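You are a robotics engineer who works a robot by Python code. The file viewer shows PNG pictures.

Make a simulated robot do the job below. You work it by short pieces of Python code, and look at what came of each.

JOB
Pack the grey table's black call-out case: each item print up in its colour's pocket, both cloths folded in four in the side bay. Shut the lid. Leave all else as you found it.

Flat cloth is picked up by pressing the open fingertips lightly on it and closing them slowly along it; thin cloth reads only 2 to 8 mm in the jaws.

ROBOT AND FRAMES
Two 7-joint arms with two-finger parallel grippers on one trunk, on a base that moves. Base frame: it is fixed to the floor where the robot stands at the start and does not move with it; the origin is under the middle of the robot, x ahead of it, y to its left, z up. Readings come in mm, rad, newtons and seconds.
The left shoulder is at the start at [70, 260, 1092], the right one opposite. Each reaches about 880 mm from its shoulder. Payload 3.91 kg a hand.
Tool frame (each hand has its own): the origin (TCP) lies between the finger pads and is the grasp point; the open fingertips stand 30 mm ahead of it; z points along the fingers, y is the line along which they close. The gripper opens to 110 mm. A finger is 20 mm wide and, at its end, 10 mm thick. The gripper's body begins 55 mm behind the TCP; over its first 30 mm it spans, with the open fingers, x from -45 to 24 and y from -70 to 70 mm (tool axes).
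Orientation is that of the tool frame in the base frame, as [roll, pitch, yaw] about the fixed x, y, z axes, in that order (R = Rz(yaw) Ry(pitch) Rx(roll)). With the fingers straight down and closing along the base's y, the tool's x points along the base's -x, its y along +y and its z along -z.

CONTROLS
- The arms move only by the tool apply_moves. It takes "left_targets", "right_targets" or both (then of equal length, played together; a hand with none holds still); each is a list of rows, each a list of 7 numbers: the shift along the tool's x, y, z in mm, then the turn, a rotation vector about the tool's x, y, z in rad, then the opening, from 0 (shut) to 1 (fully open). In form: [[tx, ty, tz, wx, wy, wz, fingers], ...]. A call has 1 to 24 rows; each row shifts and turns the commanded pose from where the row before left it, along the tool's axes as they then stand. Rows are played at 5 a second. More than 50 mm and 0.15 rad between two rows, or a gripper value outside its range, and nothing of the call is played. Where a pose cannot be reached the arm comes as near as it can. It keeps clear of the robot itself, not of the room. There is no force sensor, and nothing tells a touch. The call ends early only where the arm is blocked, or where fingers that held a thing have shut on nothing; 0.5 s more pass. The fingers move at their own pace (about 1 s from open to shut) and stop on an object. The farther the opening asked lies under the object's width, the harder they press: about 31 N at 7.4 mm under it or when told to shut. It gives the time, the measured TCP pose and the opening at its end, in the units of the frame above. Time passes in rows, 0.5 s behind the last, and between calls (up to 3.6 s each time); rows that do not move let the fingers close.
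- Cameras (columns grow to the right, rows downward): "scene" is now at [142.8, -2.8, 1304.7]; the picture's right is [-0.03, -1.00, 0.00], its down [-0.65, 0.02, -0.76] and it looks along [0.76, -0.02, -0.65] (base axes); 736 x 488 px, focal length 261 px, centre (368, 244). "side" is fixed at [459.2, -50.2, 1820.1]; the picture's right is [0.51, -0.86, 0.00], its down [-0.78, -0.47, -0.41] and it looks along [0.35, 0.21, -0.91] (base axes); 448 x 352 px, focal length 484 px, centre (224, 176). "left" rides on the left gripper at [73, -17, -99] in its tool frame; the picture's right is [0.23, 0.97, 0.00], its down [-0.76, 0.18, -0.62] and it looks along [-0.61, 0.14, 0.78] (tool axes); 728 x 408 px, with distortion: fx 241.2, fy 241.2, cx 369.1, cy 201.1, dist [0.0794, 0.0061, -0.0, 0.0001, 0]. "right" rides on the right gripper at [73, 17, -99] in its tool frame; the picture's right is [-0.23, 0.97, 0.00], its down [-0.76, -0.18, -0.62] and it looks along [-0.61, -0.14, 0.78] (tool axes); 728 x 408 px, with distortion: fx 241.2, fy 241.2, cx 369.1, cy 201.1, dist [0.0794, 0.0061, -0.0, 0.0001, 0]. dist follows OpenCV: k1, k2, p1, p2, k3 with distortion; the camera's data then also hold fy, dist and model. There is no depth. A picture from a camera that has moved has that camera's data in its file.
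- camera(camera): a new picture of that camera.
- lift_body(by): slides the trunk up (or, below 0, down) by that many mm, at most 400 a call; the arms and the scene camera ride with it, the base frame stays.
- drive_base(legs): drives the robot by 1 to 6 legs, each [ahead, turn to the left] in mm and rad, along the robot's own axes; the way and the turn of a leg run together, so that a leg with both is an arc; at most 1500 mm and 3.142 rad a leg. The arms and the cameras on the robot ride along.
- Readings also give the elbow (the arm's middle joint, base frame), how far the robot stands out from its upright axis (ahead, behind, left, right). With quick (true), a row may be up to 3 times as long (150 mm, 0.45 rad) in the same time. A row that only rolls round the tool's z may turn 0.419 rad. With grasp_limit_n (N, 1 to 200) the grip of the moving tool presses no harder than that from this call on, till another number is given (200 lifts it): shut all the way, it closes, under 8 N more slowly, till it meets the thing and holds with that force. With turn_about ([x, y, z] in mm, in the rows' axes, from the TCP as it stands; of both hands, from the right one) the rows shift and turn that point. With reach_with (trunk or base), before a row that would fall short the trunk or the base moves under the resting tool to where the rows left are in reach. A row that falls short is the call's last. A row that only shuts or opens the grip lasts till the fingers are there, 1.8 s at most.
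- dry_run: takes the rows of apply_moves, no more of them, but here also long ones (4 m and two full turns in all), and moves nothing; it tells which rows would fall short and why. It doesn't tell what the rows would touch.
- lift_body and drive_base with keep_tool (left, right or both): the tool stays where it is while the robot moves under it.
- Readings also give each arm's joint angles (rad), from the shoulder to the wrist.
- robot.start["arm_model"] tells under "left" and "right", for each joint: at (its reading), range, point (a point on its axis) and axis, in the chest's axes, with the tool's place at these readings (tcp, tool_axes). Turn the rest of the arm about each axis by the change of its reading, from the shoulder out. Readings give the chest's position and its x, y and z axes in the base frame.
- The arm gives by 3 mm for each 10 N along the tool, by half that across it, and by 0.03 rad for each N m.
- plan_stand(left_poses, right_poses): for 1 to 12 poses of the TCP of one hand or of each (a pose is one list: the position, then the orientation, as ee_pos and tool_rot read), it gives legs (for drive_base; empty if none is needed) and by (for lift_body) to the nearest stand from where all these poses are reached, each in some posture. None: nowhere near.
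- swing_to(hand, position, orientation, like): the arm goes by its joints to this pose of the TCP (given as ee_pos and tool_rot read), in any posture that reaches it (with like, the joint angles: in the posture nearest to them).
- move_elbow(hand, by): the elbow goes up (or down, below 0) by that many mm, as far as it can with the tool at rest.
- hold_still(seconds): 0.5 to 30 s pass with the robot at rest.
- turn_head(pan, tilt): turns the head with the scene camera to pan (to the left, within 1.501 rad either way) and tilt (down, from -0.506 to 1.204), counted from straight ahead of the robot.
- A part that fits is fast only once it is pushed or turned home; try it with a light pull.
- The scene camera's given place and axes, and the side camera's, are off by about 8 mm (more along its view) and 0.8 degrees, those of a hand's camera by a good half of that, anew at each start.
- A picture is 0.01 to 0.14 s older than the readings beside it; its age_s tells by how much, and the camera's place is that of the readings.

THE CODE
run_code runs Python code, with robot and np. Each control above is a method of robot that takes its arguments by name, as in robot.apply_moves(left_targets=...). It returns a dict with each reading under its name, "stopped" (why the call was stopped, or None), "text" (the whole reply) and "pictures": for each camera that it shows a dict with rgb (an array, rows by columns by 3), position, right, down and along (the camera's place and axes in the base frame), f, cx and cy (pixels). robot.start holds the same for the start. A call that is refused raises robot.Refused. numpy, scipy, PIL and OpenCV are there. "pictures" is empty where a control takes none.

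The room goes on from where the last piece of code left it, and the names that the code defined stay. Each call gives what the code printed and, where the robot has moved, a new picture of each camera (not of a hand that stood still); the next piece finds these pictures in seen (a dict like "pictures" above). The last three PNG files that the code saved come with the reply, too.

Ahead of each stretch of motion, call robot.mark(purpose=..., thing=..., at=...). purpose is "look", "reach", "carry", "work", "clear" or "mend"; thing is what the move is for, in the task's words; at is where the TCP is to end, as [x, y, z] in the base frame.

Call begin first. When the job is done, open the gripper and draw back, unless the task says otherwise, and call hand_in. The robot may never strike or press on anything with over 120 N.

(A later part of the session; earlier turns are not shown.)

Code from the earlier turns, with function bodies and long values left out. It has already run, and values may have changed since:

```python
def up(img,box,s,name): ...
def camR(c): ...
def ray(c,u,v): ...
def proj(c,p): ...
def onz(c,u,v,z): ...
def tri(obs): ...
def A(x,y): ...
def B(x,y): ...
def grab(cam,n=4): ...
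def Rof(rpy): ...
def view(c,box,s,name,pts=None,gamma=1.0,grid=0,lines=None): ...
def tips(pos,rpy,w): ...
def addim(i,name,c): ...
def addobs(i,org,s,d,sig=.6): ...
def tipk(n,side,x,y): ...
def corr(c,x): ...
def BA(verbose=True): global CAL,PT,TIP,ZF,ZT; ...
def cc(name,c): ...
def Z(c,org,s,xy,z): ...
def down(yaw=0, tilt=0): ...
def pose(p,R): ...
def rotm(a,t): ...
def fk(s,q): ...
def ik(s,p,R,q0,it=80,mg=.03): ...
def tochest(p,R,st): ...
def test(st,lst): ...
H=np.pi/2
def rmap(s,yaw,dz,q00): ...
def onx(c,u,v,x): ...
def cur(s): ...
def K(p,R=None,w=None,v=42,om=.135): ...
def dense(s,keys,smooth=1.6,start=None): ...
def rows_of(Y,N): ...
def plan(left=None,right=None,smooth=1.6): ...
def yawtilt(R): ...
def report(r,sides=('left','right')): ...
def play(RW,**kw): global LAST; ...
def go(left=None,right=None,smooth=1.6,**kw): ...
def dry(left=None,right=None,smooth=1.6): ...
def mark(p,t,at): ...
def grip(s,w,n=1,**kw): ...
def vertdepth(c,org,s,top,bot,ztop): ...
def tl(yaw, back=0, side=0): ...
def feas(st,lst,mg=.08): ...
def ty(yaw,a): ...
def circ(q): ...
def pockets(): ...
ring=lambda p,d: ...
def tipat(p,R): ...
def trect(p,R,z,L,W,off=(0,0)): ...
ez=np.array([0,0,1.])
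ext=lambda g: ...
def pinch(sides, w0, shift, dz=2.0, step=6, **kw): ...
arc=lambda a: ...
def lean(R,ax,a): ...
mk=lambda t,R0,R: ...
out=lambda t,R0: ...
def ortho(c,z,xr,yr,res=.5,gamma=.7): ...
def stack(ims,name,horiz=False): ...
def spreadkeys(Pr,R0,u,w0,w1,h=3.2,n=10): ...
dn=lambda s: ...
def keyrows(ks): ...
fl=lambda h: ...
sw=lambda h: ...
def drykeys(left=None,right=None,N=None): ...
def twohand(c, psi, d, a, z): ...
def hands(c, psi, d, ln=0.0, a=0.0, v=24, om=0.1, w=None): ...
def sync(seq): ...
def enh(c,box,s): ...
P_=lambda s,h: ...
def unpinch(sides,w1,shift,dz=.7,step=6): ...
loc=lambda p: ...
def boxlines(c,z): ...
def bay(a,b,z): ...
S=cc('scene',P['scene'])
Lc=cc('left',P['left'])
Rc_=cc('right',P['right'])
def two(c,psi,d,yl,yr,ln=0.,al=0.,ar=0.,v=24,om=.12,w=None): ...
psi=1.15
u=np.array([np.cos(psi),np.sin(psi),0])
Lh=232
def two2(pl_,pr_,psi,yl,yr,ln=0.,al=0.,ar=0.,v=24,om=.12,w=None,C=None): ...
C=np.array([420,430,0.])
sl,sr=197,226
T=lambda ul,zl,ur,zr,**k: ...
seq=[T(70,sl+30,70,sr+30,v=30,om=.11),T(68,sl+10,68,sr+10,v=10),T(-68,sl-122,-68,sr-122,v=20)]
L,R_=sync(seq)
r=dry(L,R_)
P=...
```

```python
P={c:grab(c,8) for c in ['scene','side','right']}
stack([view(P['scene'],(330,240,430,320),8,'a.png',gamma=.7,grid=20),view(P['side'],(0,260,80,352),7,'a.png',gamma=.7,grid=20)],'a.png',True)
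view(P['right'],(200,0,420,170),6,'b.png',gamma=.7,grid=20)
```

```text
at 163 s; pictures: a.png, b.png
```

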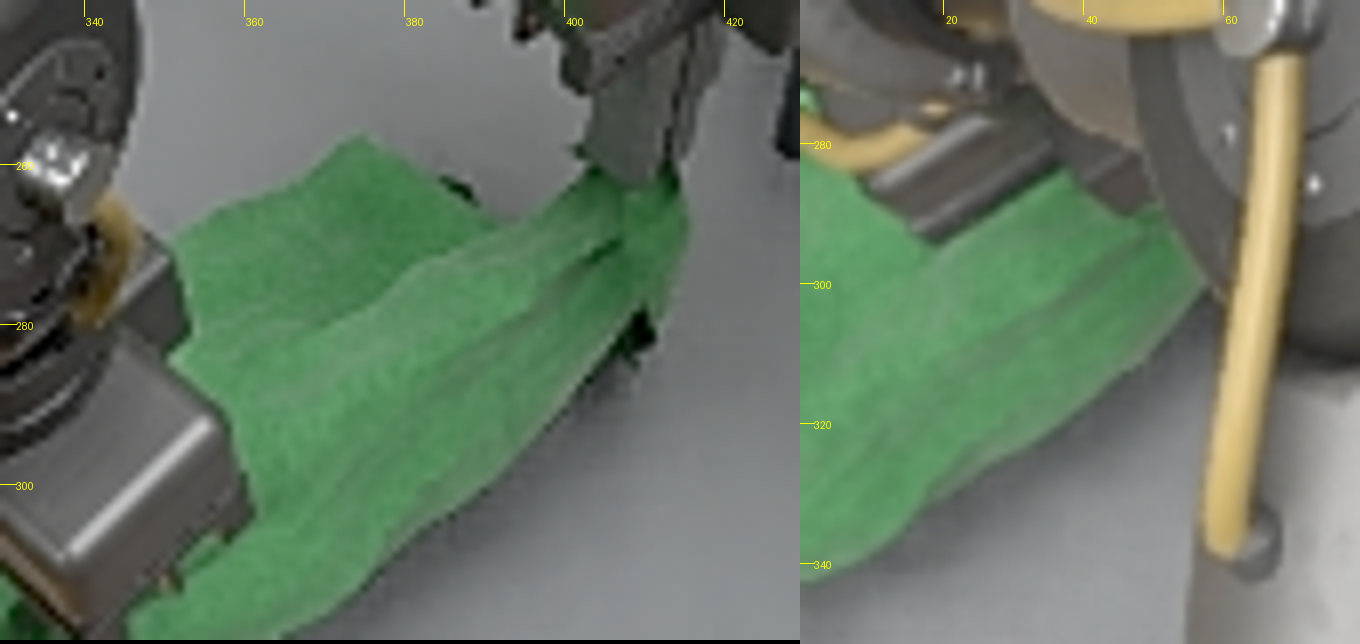

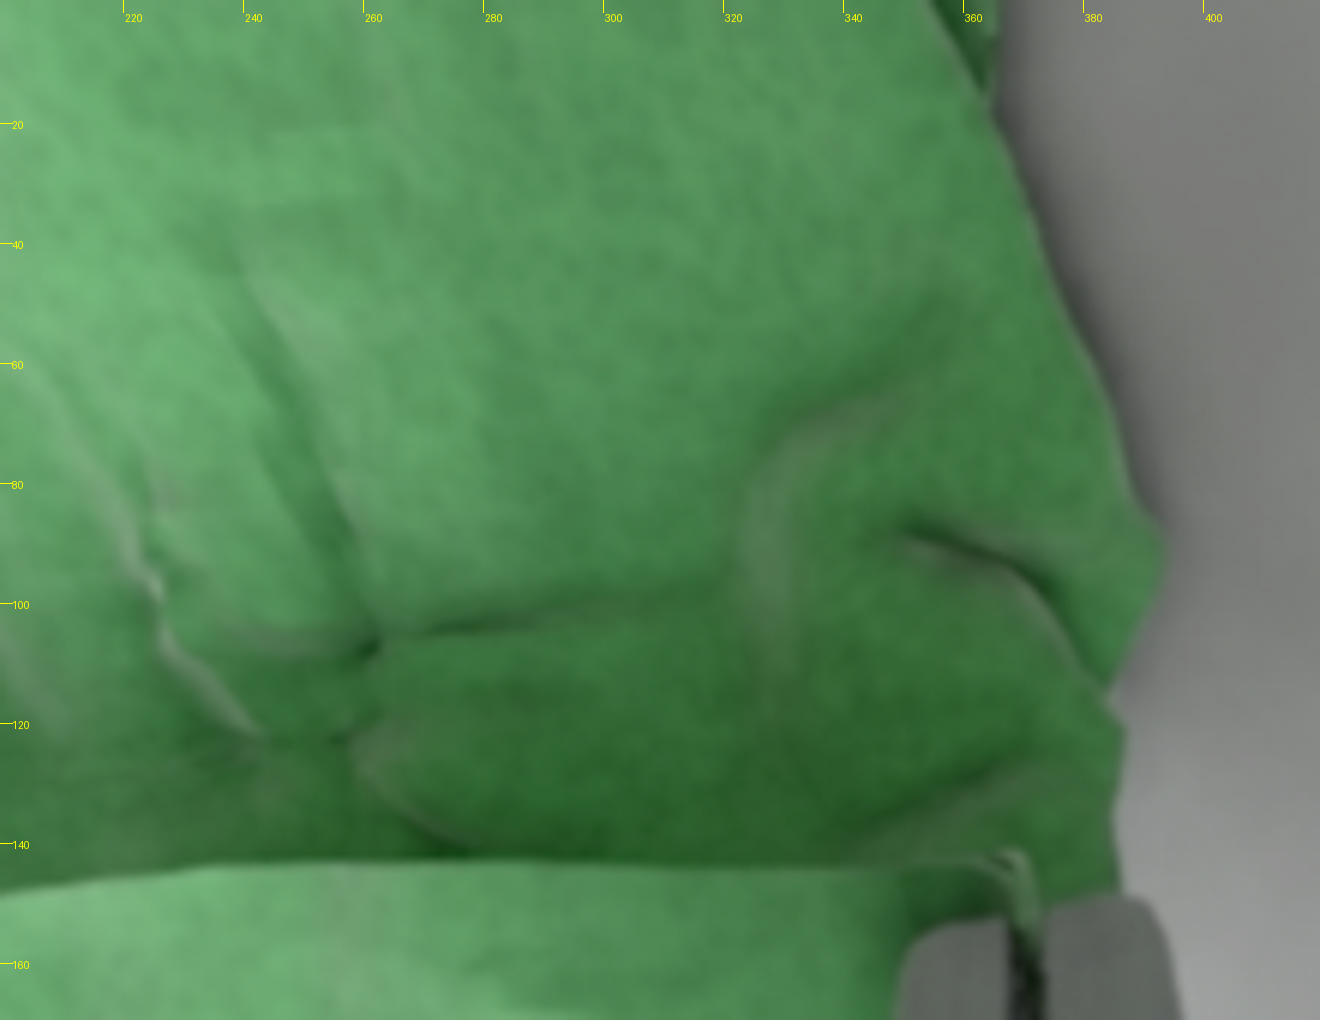

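```python
psi2=-.3; C2=np.array([425,415,0.])
def T2(ps,Cc,yr,ul,zl,ur,zr,vr=-80,**k): return two2((ul,107,803+zl),(ur,vr,803+zr),ps,.15,yr,0,.05,.05,C=Cc,**k)
seq=[T2(1.0,C,1.8,10,sl-30,10,sr-30,v=30),T2(.6,C,2.25,40,sl+35,40,sr+35,v=30,om=.13),T2(.15,C2,2.7,60,sl+45,60,sr+45,vr=-83,v=30,om=.12),T2(psi2,C2,3.14,70,sl+35,70,sr+35,vr=-86,v=26,om=.1)]
L,R_=sync(seq); r=dry(L,R_)
if 'every row' in r['text']:
    mark('mend','green cloth',L[-1]['p'])
    go(L,R_)
    P={c:grab(c,1) for c in ['scene','left','right']}
    view(P['scene'],(260,130,460,330),5,'a.png',gamma=.7,grid=20)
```

```text
dry 18 every row is in reach
left [ 525.3  495.4 1064.3] rpy0 [-0.018, -0.058, -1.725] w 2.3 q [2.1, -0.08, -2.25, 1.14, -1.1, 0.83, 0.61]
right [ 466.5  312.9 1094.6] rpy0 [0.006, 0.052, -1.87] w 2.3 q [2.33, 0.19, -2.06, 1.91, -0.98, 0.55, -0.66]
t 167.2 stopped None chest [7.7, 175.3, 1185.8]
at 168 s; pictures: scene, right, left, side, a.png
```

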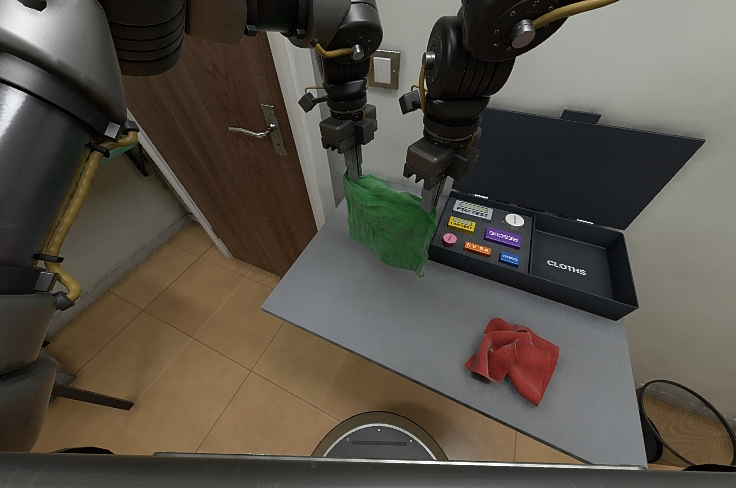

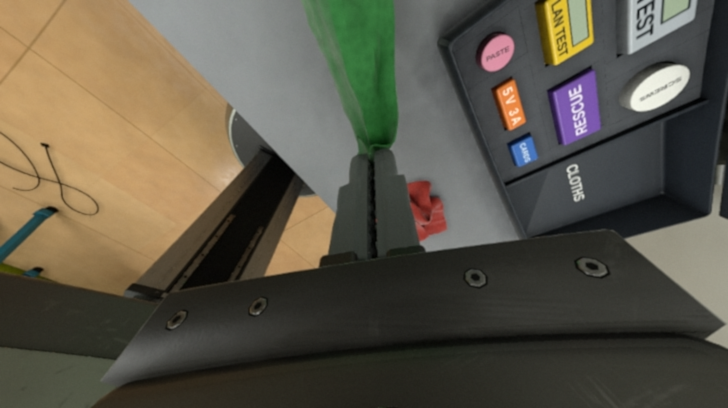

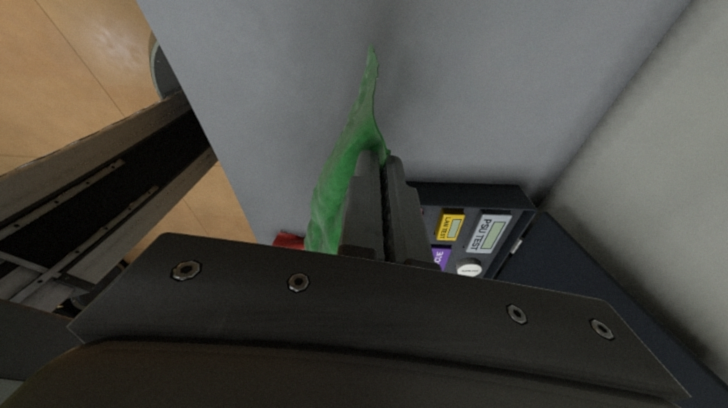

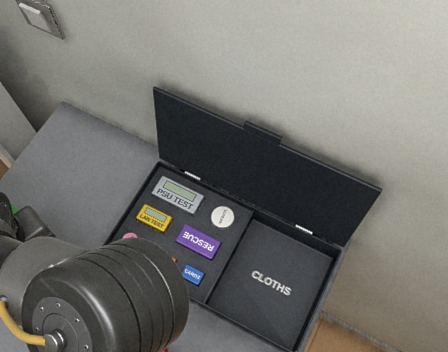

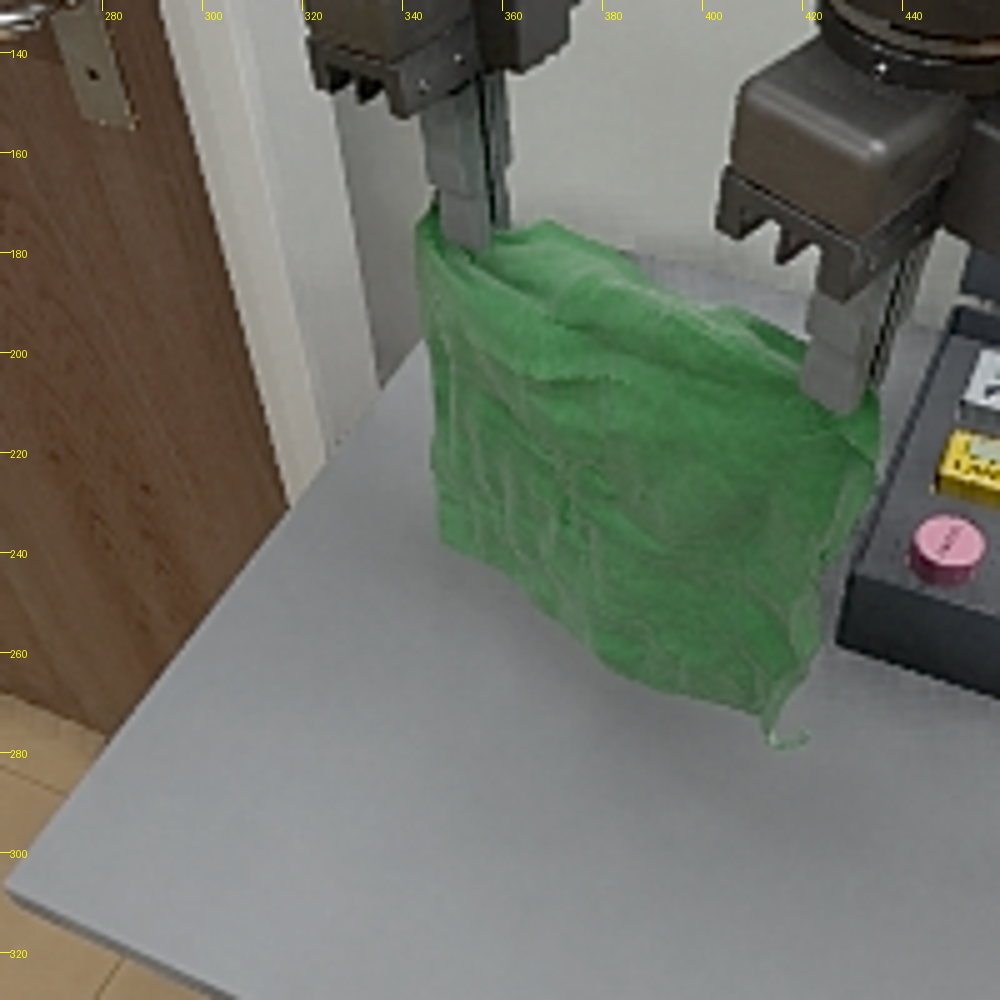

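```python
ims=[]
for i in range(3):
    c=grab('scene',2); ims.append(view(c,(330,160,450,295),5,'a.png',gamma=.7,grid=20))
stack(ims,'a.png',True)
P={'scene':c,'left':grab('left',1),'right':grab('right',1)}
stack([view(P['left'],(250,0,450,260),3,'b.png',gamma=.7,grid=20),view(P['right'],(250,0,450,260),3,'b.png',gamma=.7,grid=20)],'b.png',True)
```

```text
at 169 s; pictures: a.png, b.png
```

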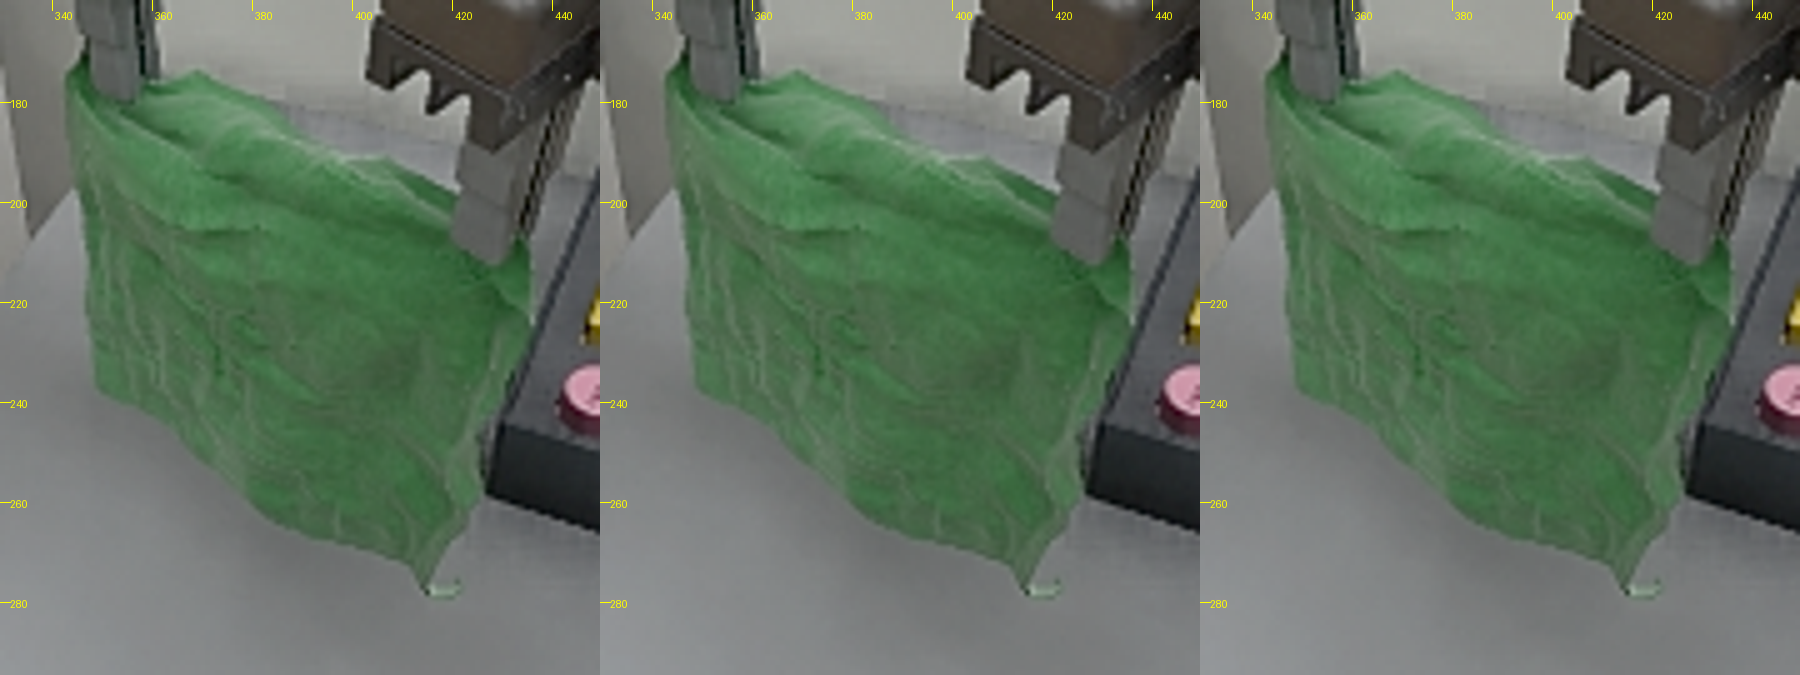

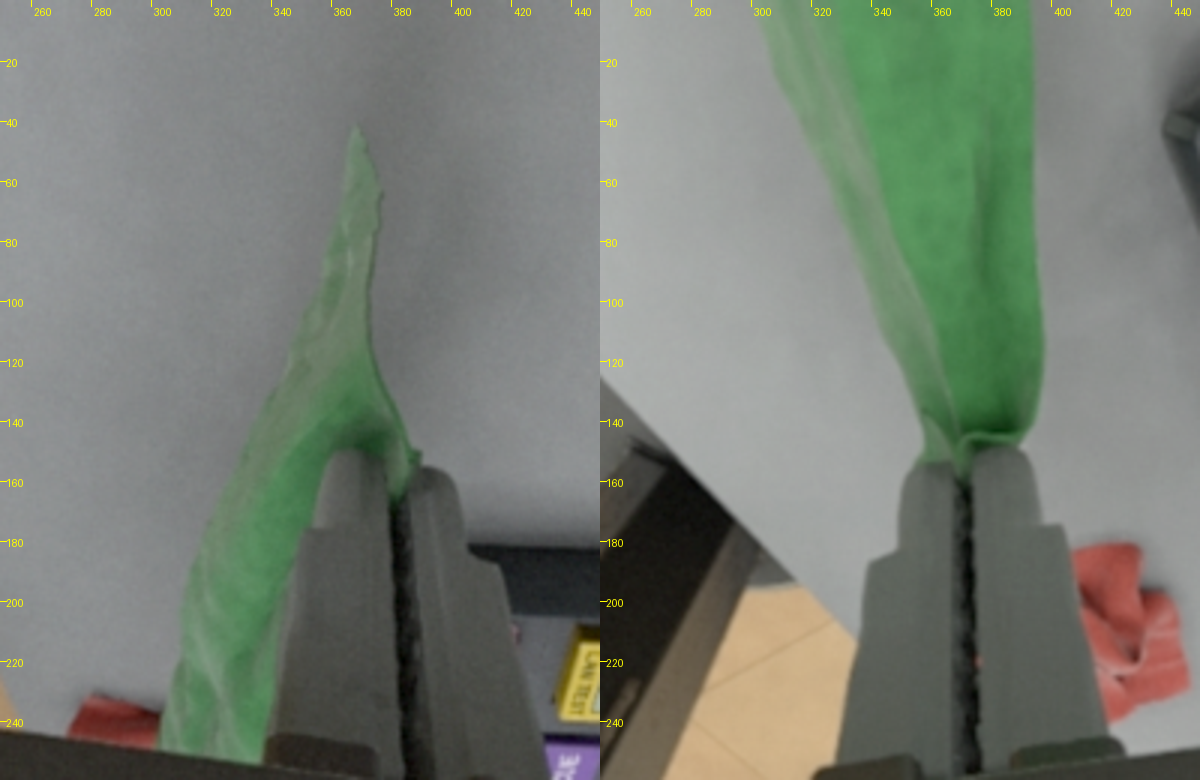

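```python
C2=np.array([410,420,0.])
def T3(ul,zl,ur,zr,ln=0,vl=107,vr=-86,**k): return two2((ul,vl,803+zl),(ur,vr,803+zr),psi2,.15,3.14,ln,.05,.05,C=C2,**k)
seq=[T3(135,sl+25,135,sr+25,ln=-.15,v=20),T3(125,sl+2,125,sr+2,ln=-.15,v=12),T3(30,sl-35,30,sr-35,ln=-.1,v=20),T3(-68,sl-122,-68,sr-122,v=20)]
L,R_=sync(seq); r=dry(L,R_)
if 'every row' in r['text']:
    mark('mend','green cloth',L[-1]['p'])
    go(L,R_)
    P={c:grab(c,3) for c in ['scene','left','right','side']}
    stack([ortho(cc(c,P[c]),805,(270,580),(240,600),res=.6) for c in ('scene','left','right')],'a.png',True)
```

```text
dry 18 every row is in reach
left [377.  543.5 906.9] rpy0 [0.0, -0.052, -1.723] w 2.3 q [1.92, 0.34, -2.22, 1.88, -0.94, 0.2, 0.88]
right [318.5 356.5 937.9] rpy0 [0.004, 0.056, -1.875] w 2.3 q [2.04, -0.16, -2.01, 2.09, -0.9, 0.11, -0.17]
t 173.5 stopped None chest [7.7, 175.1, 1185.8]
at 174 s; pictures: scene, right, left, side, a.png
```

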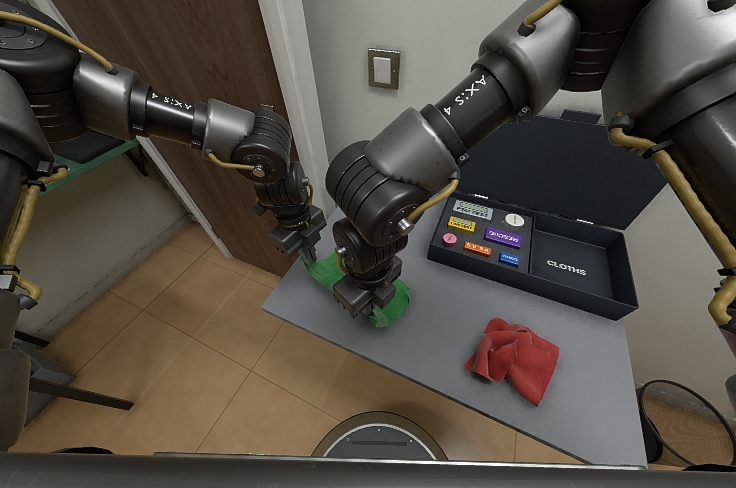

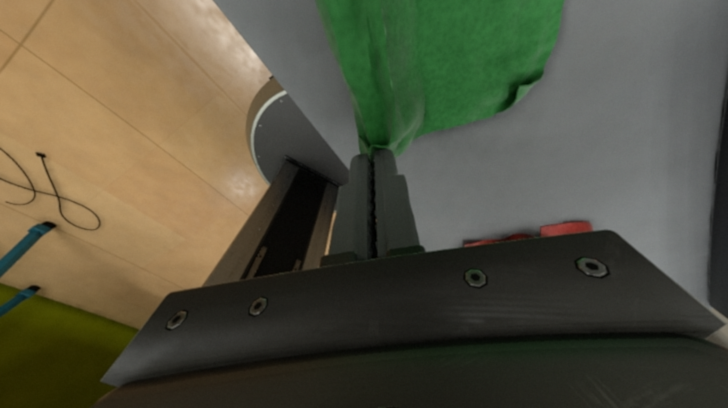

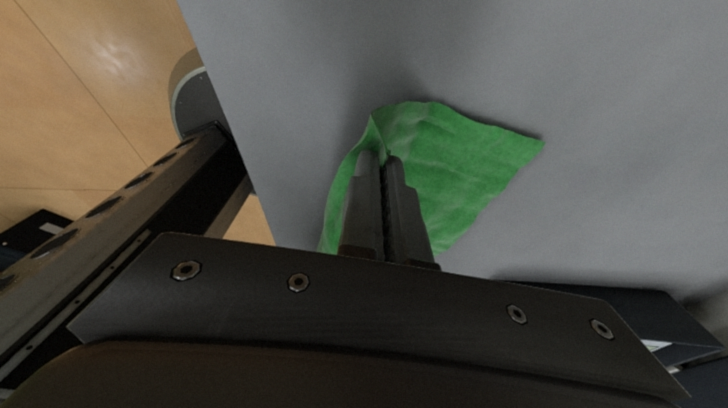

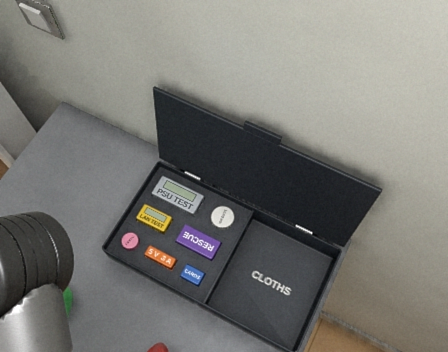

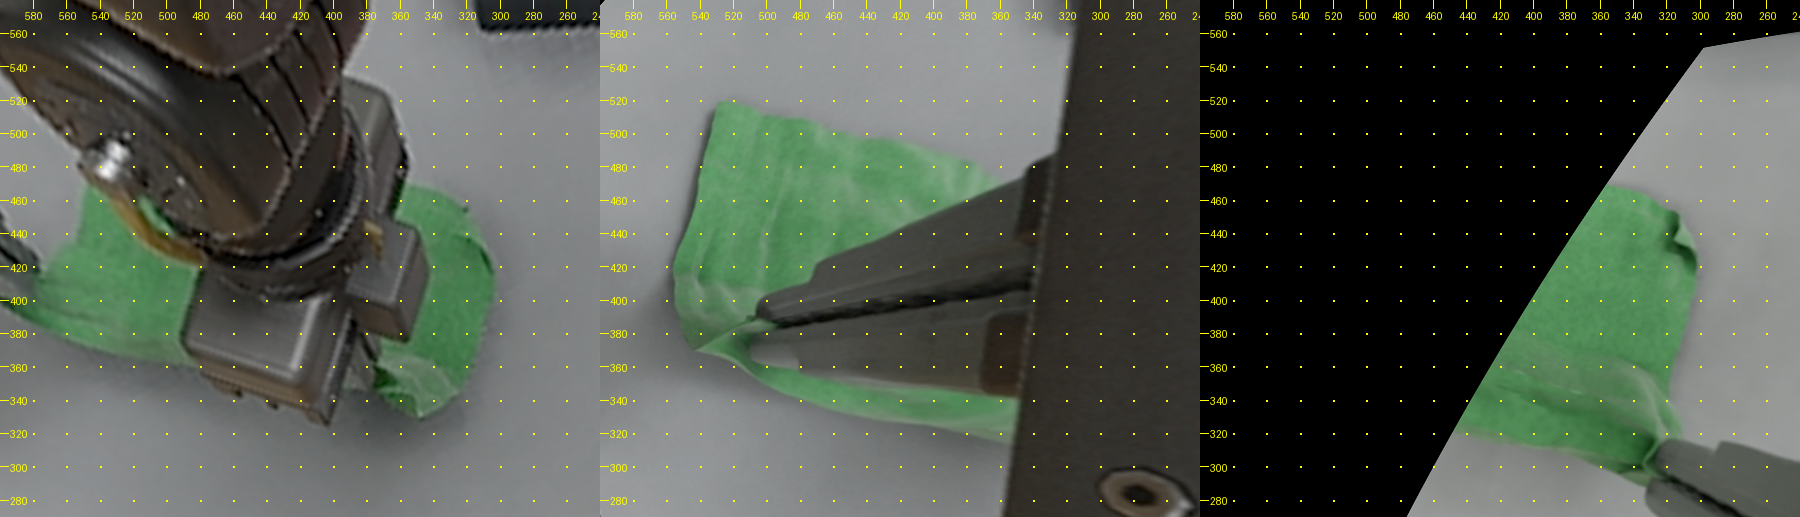

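```python
def T4(ul,zl,ur,zr,yr,lnr,vl=107,vr=-86,**k):
    a=two2((ul,vl,803+zl),(ur,vr,803+zr),psi2,.2,yr,0,.04,.05,C=C2,**k); b=two2((ul,vl,803+zl),(ur,vr,803+zr),psi2,.2,yr,lnr,.04,.05,C=C2,**k)
    return a[0],b[1],a[2],a[3]
seq=[T4(-22,62,-15,88,2.95,.1,v=18),T4(16,28,30,42,2.7,.2,vl=108,vr=-82,v=16),T4(28,6,44,11,2.6,.28,vl=109,vr=-80,v=12)]
L,R_=sync(seq); r=dry(L,R_)
if 'every row' in r['text']:
    mark('mend','green cloth',L[-1]['p'])
    go(L,R_)
    P={c:grab(c,3) for c in ['scene','left','right','side']}
    stack([ortho(cc(c,P[c]),806,(310,560),(270,590),res=.5) for c in ('scene','left','right')],'a.png',True)
```

```text
dry 13 every row is in reach
left [470.1 519.8 838.4] rpy0 [-0.011, -0.033, -1.672] w 2.3 q [1.71, 0.1, -2.21, 1.4, -0.96, 0.27, 0.76]
right [435.2 326.6 842.6] rpy0 [-0.269, -0.112, -2.404] w 2.2 q [1.73, 0.2, -2.18, 1.8, -0.74, 0.21, -0.24]
t 176.4 stopped None chest [7.6, 175.4, 1186.7]
at 177 s; pictures: scene, right, left, side, a.png
```

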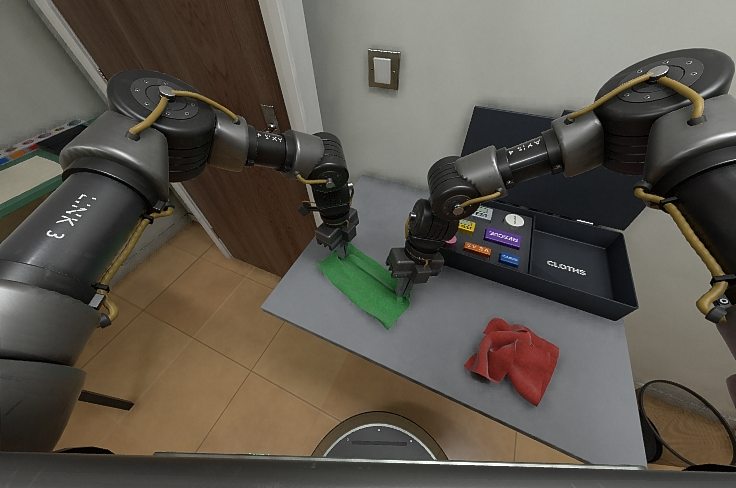

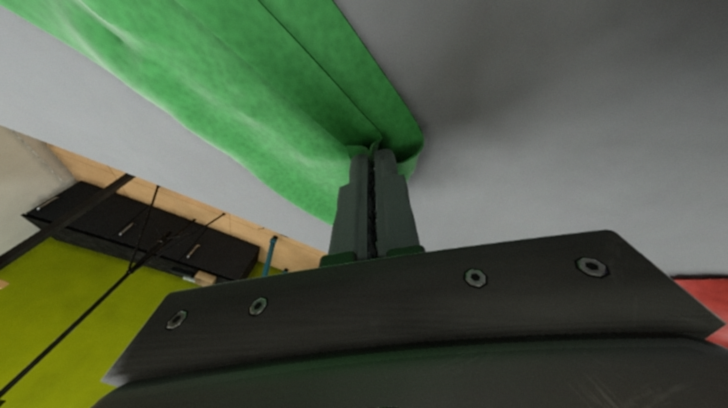

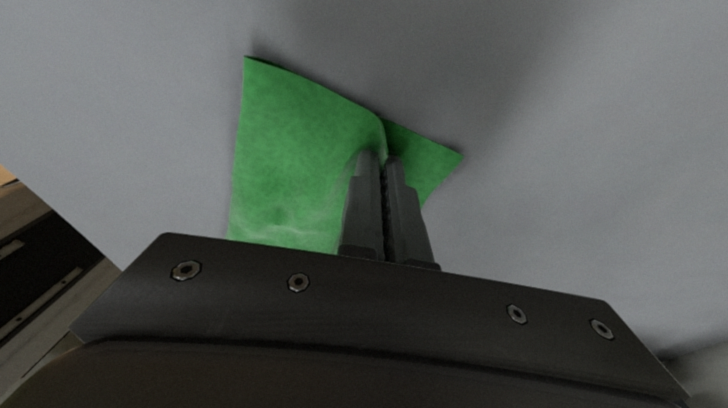

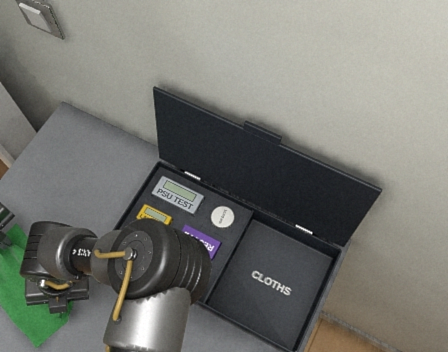

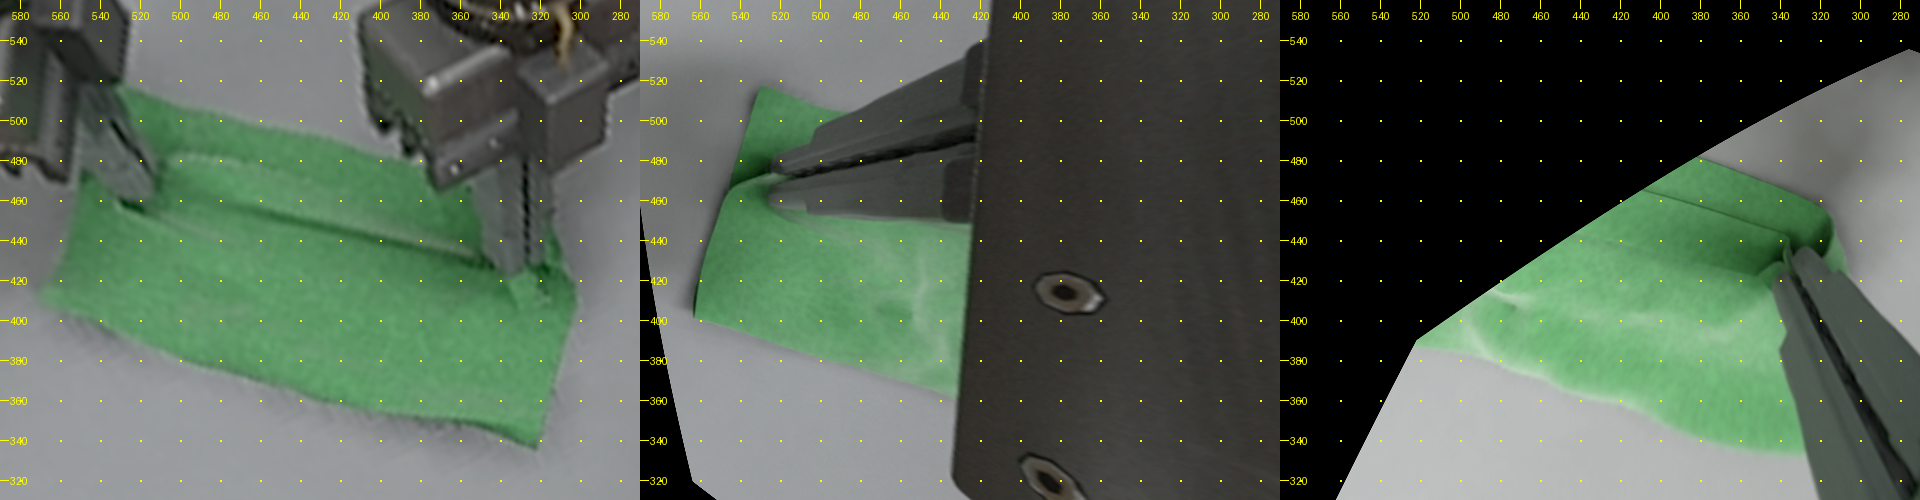

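```python
mark('mend','green cloth',[490,515,833])
L,R_=sync([T4(32,-.5,50,7,2.6,.33,vl=109,vr=-80,v=8)])
go(L,R_)
ws=[10,16,22,28,34,40]; prev=4; rl=[]; rr=[]
for i,w in enumerate(ws):
    rl.append([0,.5*(w-prev),.5 if i==0 else 0,0,0,0,w/110]); prev=w
    rr.append([0,0,0,0,0,0,min(w,24)/110])
play({'left':rl,'right':rr})
u2=np.array([np.cos(psi2),np.sin(psi2),0]); v2=np.array([-np.sin(psi2),np.cos(psi2),0])
pl_,Rl=cur('left'); pr_,Rr=cur('right')
psd=psi2+H
Cm=np.array([*C2[:2],0])+u2*14+v2*10
hl,hr,_,_=hands(Cm+ez*875,psd,110,a=.13,w=44)
L=[K(pl_+ez*35,None,None,v=16),K(pl_+ez*75-u2*50-v2*25,ty(-H+psi2+.8,-.1),44,v=22,om=.16),K(hl['p'],hl['R'],44,v=24,om=.16)]
R_=[K(pr_+u2*20+ez*30-v2*8,None,None,v=14),K(pr_+u2*35+ez*70+v2*20,ty(3.4,-.05),44,v=20,om=.16),K(hr['p'],hr['R'],44,v=22,om=.16)]
r=dry(L,R_)
if 'every row' in r['text']:
    mark('reach','green cloth',hl['p'])
    go(L,R_)
    P={c:grab(c,3) for c in ['scene','left','right','side']}
    stack([ortho(cc(c,P[c]),805,(310,560),(270,590),res=.5) for c in ('scene','left','right')],'a.png',True)
```

```text
left [473.  515.7 833.2] rpy0 [-0.011, -0.035, -1.669] w 2.3 q [1.7, 0.09, -2.21, 1.37, -0.96, 0.27, 0.76]
right [441.3 323.1 839.2] rpy0 [-0.308, -0.124, -2.4] w 2.3 q [1.71, 0.23, -2.18, 1.78, -0.72, 0.24, -0.28]
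t 177.4 stopped None chest [7.4, 174.8, 1186.8]
left [490.3 515.8 832.8] rpy0 [-0.009, -0.033, -1.667] w 39.4 q [1.69, 0.04, -2.22, 1.28, -0.96, 0.32, 0.72]
right [441.9 321.9 837.8] rpy0 [-0.304, -0.131, -2.402] w 22.3 q [1.71, 0.22, -2.18, 1.77, -0.72, 0.24, -0.28]
t 179.0 stopped None chest [7.4, 174.8, 1186.7]
dry 13 every row is in reach
Traceback (most recent call last):
  File "code99", line 19, in <module>
    go(L,R_)
    ~~^^^^^^
  File "code12", line 48, in go
    def go(left=None,right=None,smooth=1.6,**kw): return play(plan(left,right,smooth),**kw)
                                                         ~~~~^^^^^^^^^^^^^^^^^^^^^^^^^^^^^^
  File "code12", line 44, in play
    r=robot.apply_moves(**{s+'_targets':v[a:b] for s,v in RW.items()},**kw); LAST=r
Refused: row 5 steps farther than a row can; nothing moved
at 179 s; pictures: scene, right, left, side
```

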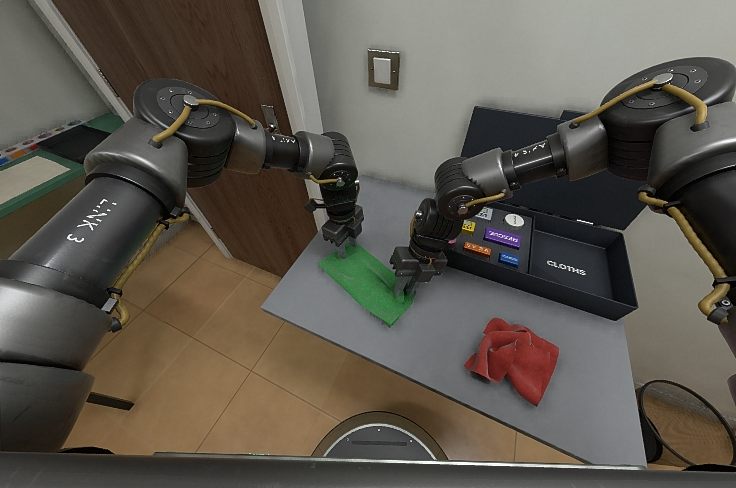

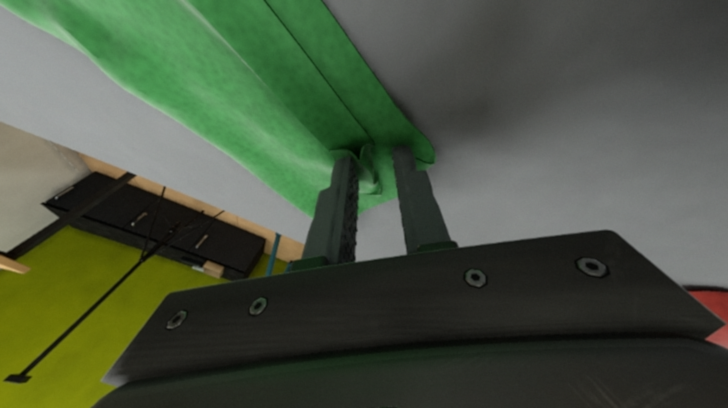

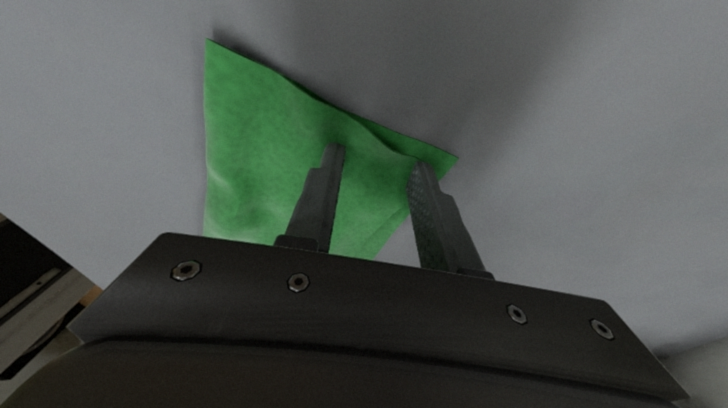

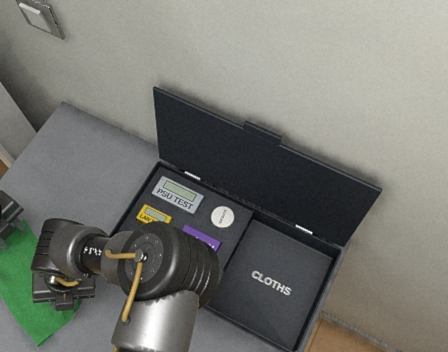

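```python
L=[K(pl_+ez*35,None,None,v=16),K(pl_+ez*75-u2*50-v2*25,ty(-H+psi2+.8,-.1),44,v=22,om=.14),K(hl['p'],hl['R'],44,v=24,om=.14)]
R_=[K(pr_+u2*20+ez*30-v2*8,None,None,v=14),K(pr_+u2*35+ez*70+v2*20,ty(3.4,-.05),44,v=20,om=.13),K(hr['p'],hr['R'],44,v=22,om=.13)]
mark('reach','green cloth',hl['p'])
go(L,R_)
P={c:grab(c,3) for c in ['scene','left','right','side']}
stack([ortho(cc(c,P[c]),805,(310,560),(270,590),res=.5) for c in ('scene','left','right')],'a.png',True)
```

```text
left [370.6 443.1 903.6] rpy0 [-0.002, -0.134, -0.301] w 43.7 q [1.74, 0.24, -1.88, 2.05, -1.19, -0.09, 2.59]
right [483.2 408.7 904.1] rpy0 [-0.002, -0.136, 2.844] w 45.0 q [1.78, -0.01, -2.04, 1.42, -1.05, 0.39, 0.66]
t 182.2 stopped None chest [7.6, 175.5, 1184.9]
at 182 s; pictures: scene, right, left, side, a.png
```

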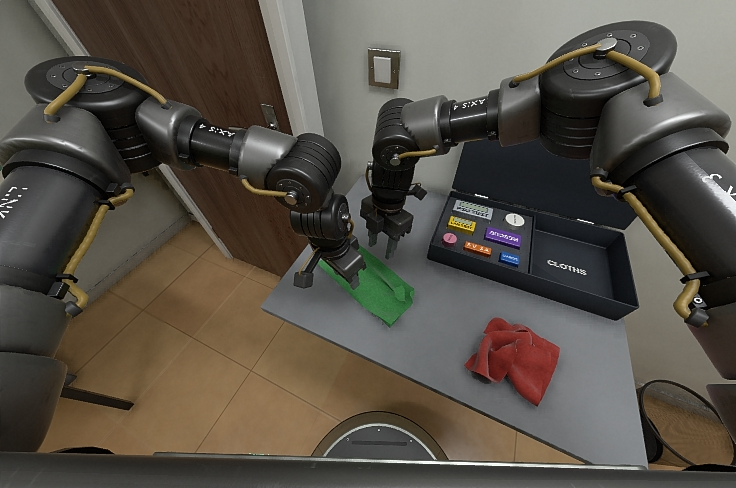

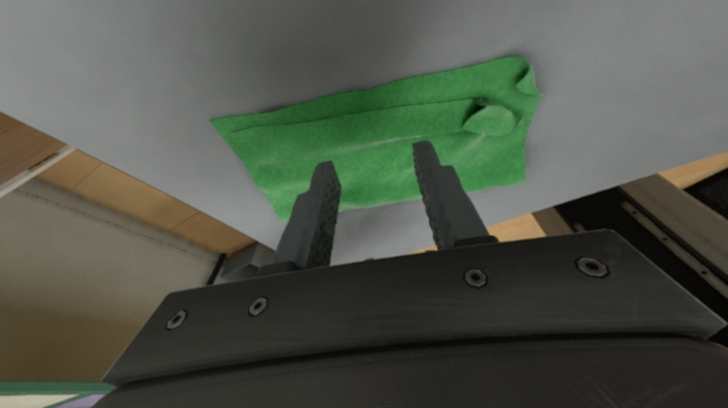

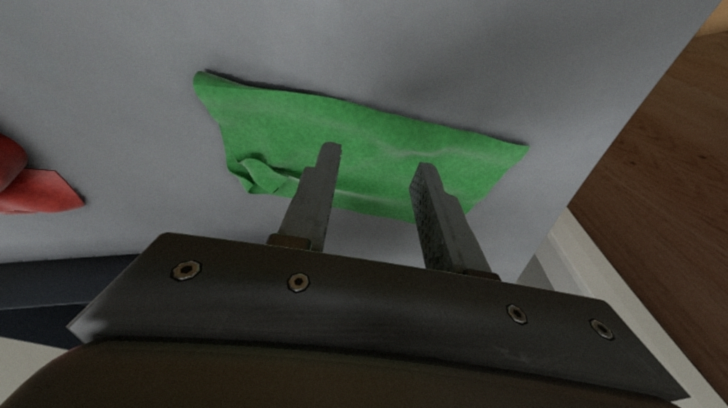

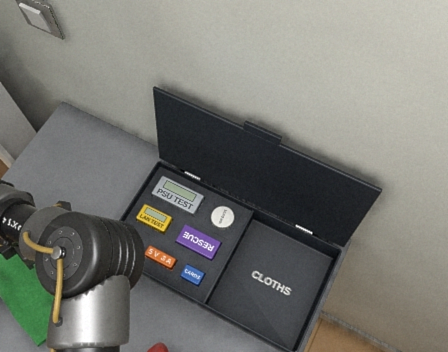

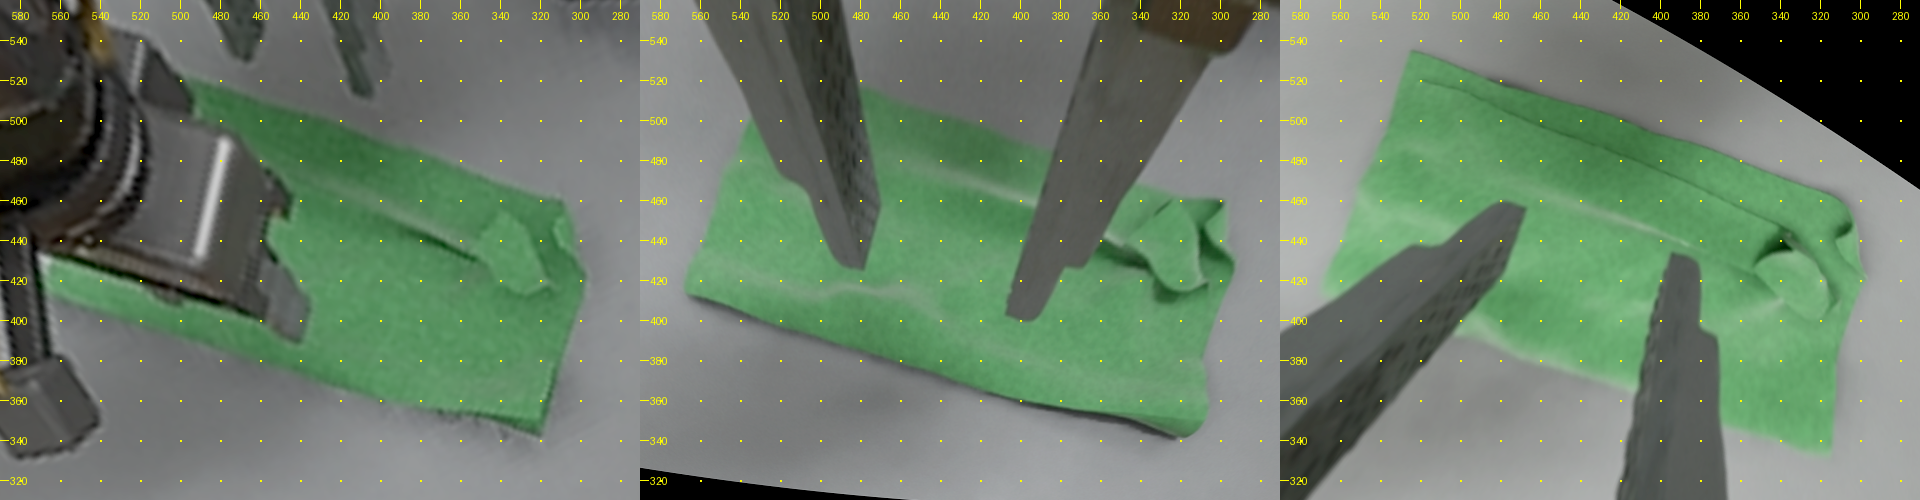

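```python
psd=1.275
A_=np.array([378,444.5,0]); B_=np.array([496.5,408.5,0]); e_=(B_-A_)/np.linalg.norm(B_-A_)
tl_=A_+e_*16; tr_=B_-e_*17
Rl=ty(-H+psd,-.13); Rr=ty(H+psd,-.2)
L=[K(tipat(tl_+ez*820,Rl),Rl,48,v=20),K(tipat(tl_+ez*803.6,Rl),Rl,48,v=9)]
R_=[K(tipat(tr_+ez*820,Rr),Rr,48,v=20),K(tipat(tr_+ez*803.4,Rr),Rr,48,v=9)]
r=dry(L,R_)
if 'every row' in r['text']:
    mark('reach','green cloth',L[-1]['p'])
    go(L,R_)
    P={c:grab(c,3) for c in ['left','right']}
    stack([view(P['left'],(260,80,500,240),4,'a.png',gamma=.7),view(P['right'],(250,80,490,240),4,'a.png',gamma=.7)],'a.png',True)
```

```text
dry 7 every row is in reach
left [389.4 440.3 833.5] rpy0 [0.002, -0.128, -0.295] w 47.5 q [1.59, 0.19, -1.96, 1.88, -1.12, -0.2, 2.46]
right [486.1 411.2 833.1] rpy0 [-0.004, -0.194, 2.845] w 48.1 q [1.64, -0.03, -2.11, 1.29, -0.95, 0.37, 0.58]
t 184.0 stopped None chest [7.5, 175.1, 1190.6]
at 184 s; pictures: scene, right, left, side, a.png
```

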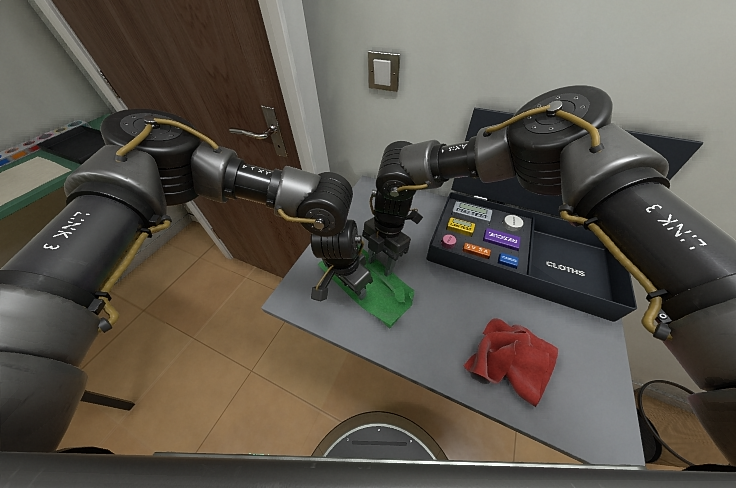

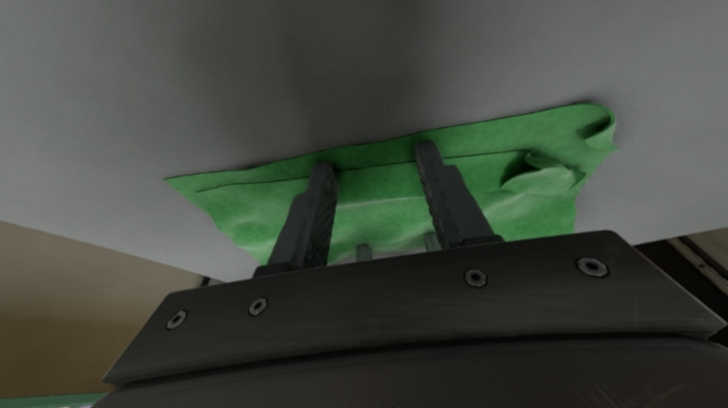

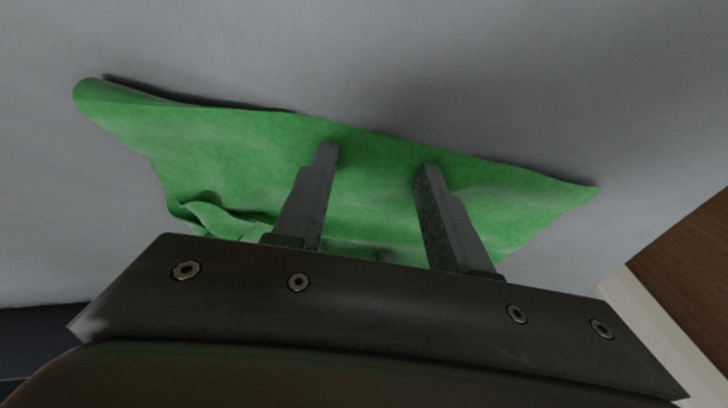

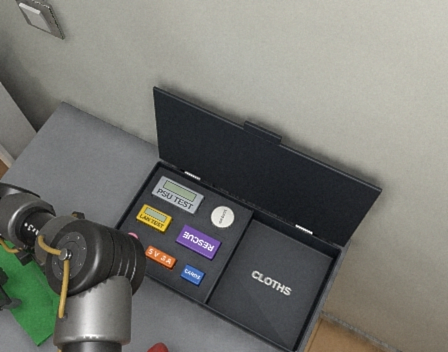

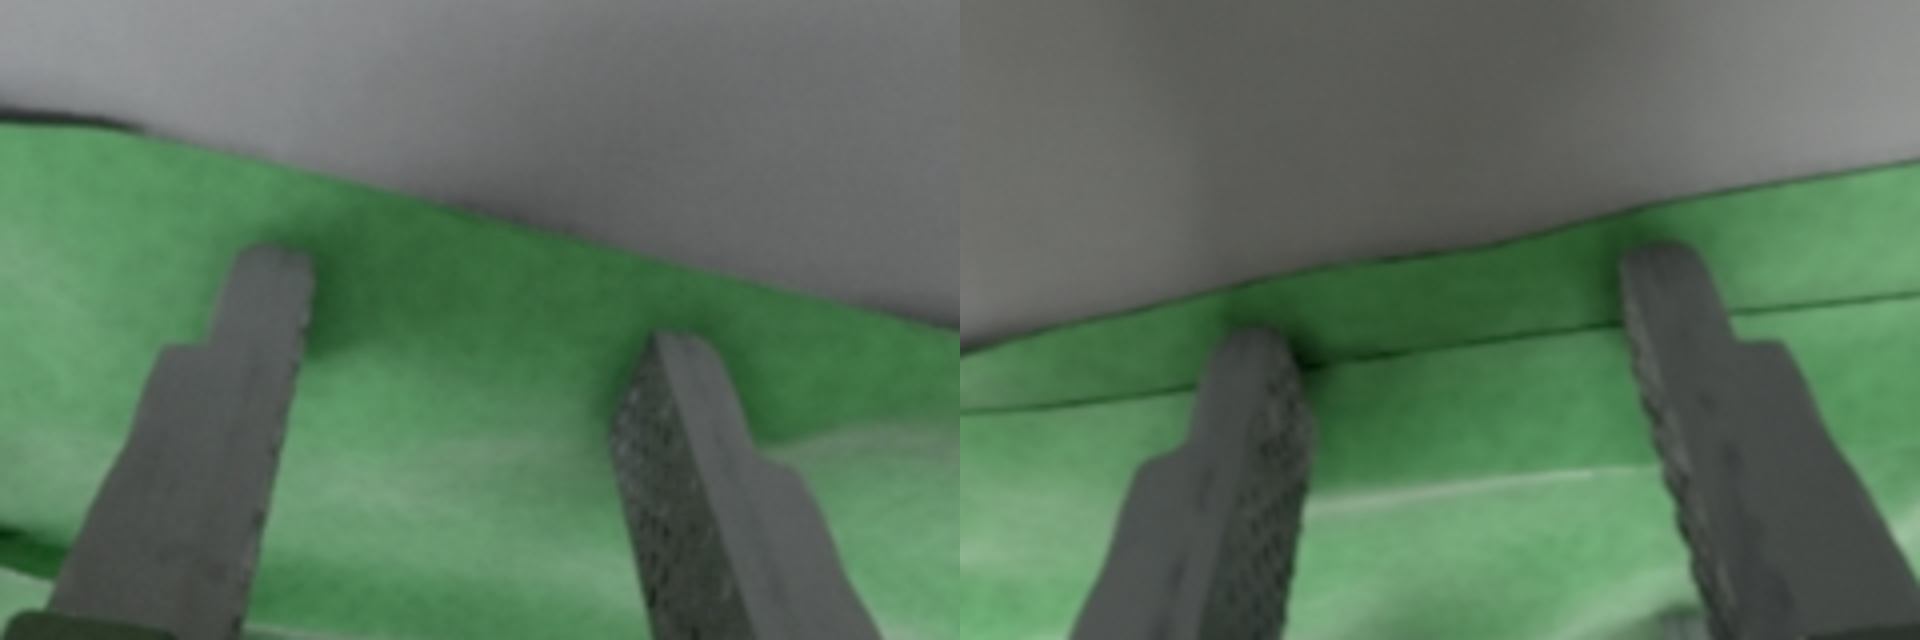

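```python
mark('work','green cloth',cur('left')[0])
pinch(['left','right'],48,{},dz=2)
P={c:grab(c,3) for c in ['left','right']}
stack([view(P['left'],(260,80,500,240),4,'a.png',gamma=.7),view(P['right'],(250,80,490,240),4,'a.png',gamma=.7)],'a.png',True)
```

```text
left [389.2 439.5 834.1] rpy0 [0.006, -0.134, -0.297] w 7.2 q [1.59, 0.19, -1.96, 1.88, -1.12, -0.2, 2.46]
right [485.1 411.  832.8] rpy0 [-0.004, -0.194, 2.845] w 3.2 q [1.64, -0.03, -2.11, 1.29, -0.95, 0.37, 0.58]
t 192.0 stopped None chest [6.8, 174.6, 1190.6]
at 192 s; pictures: scene, right, left, side, a.png
```

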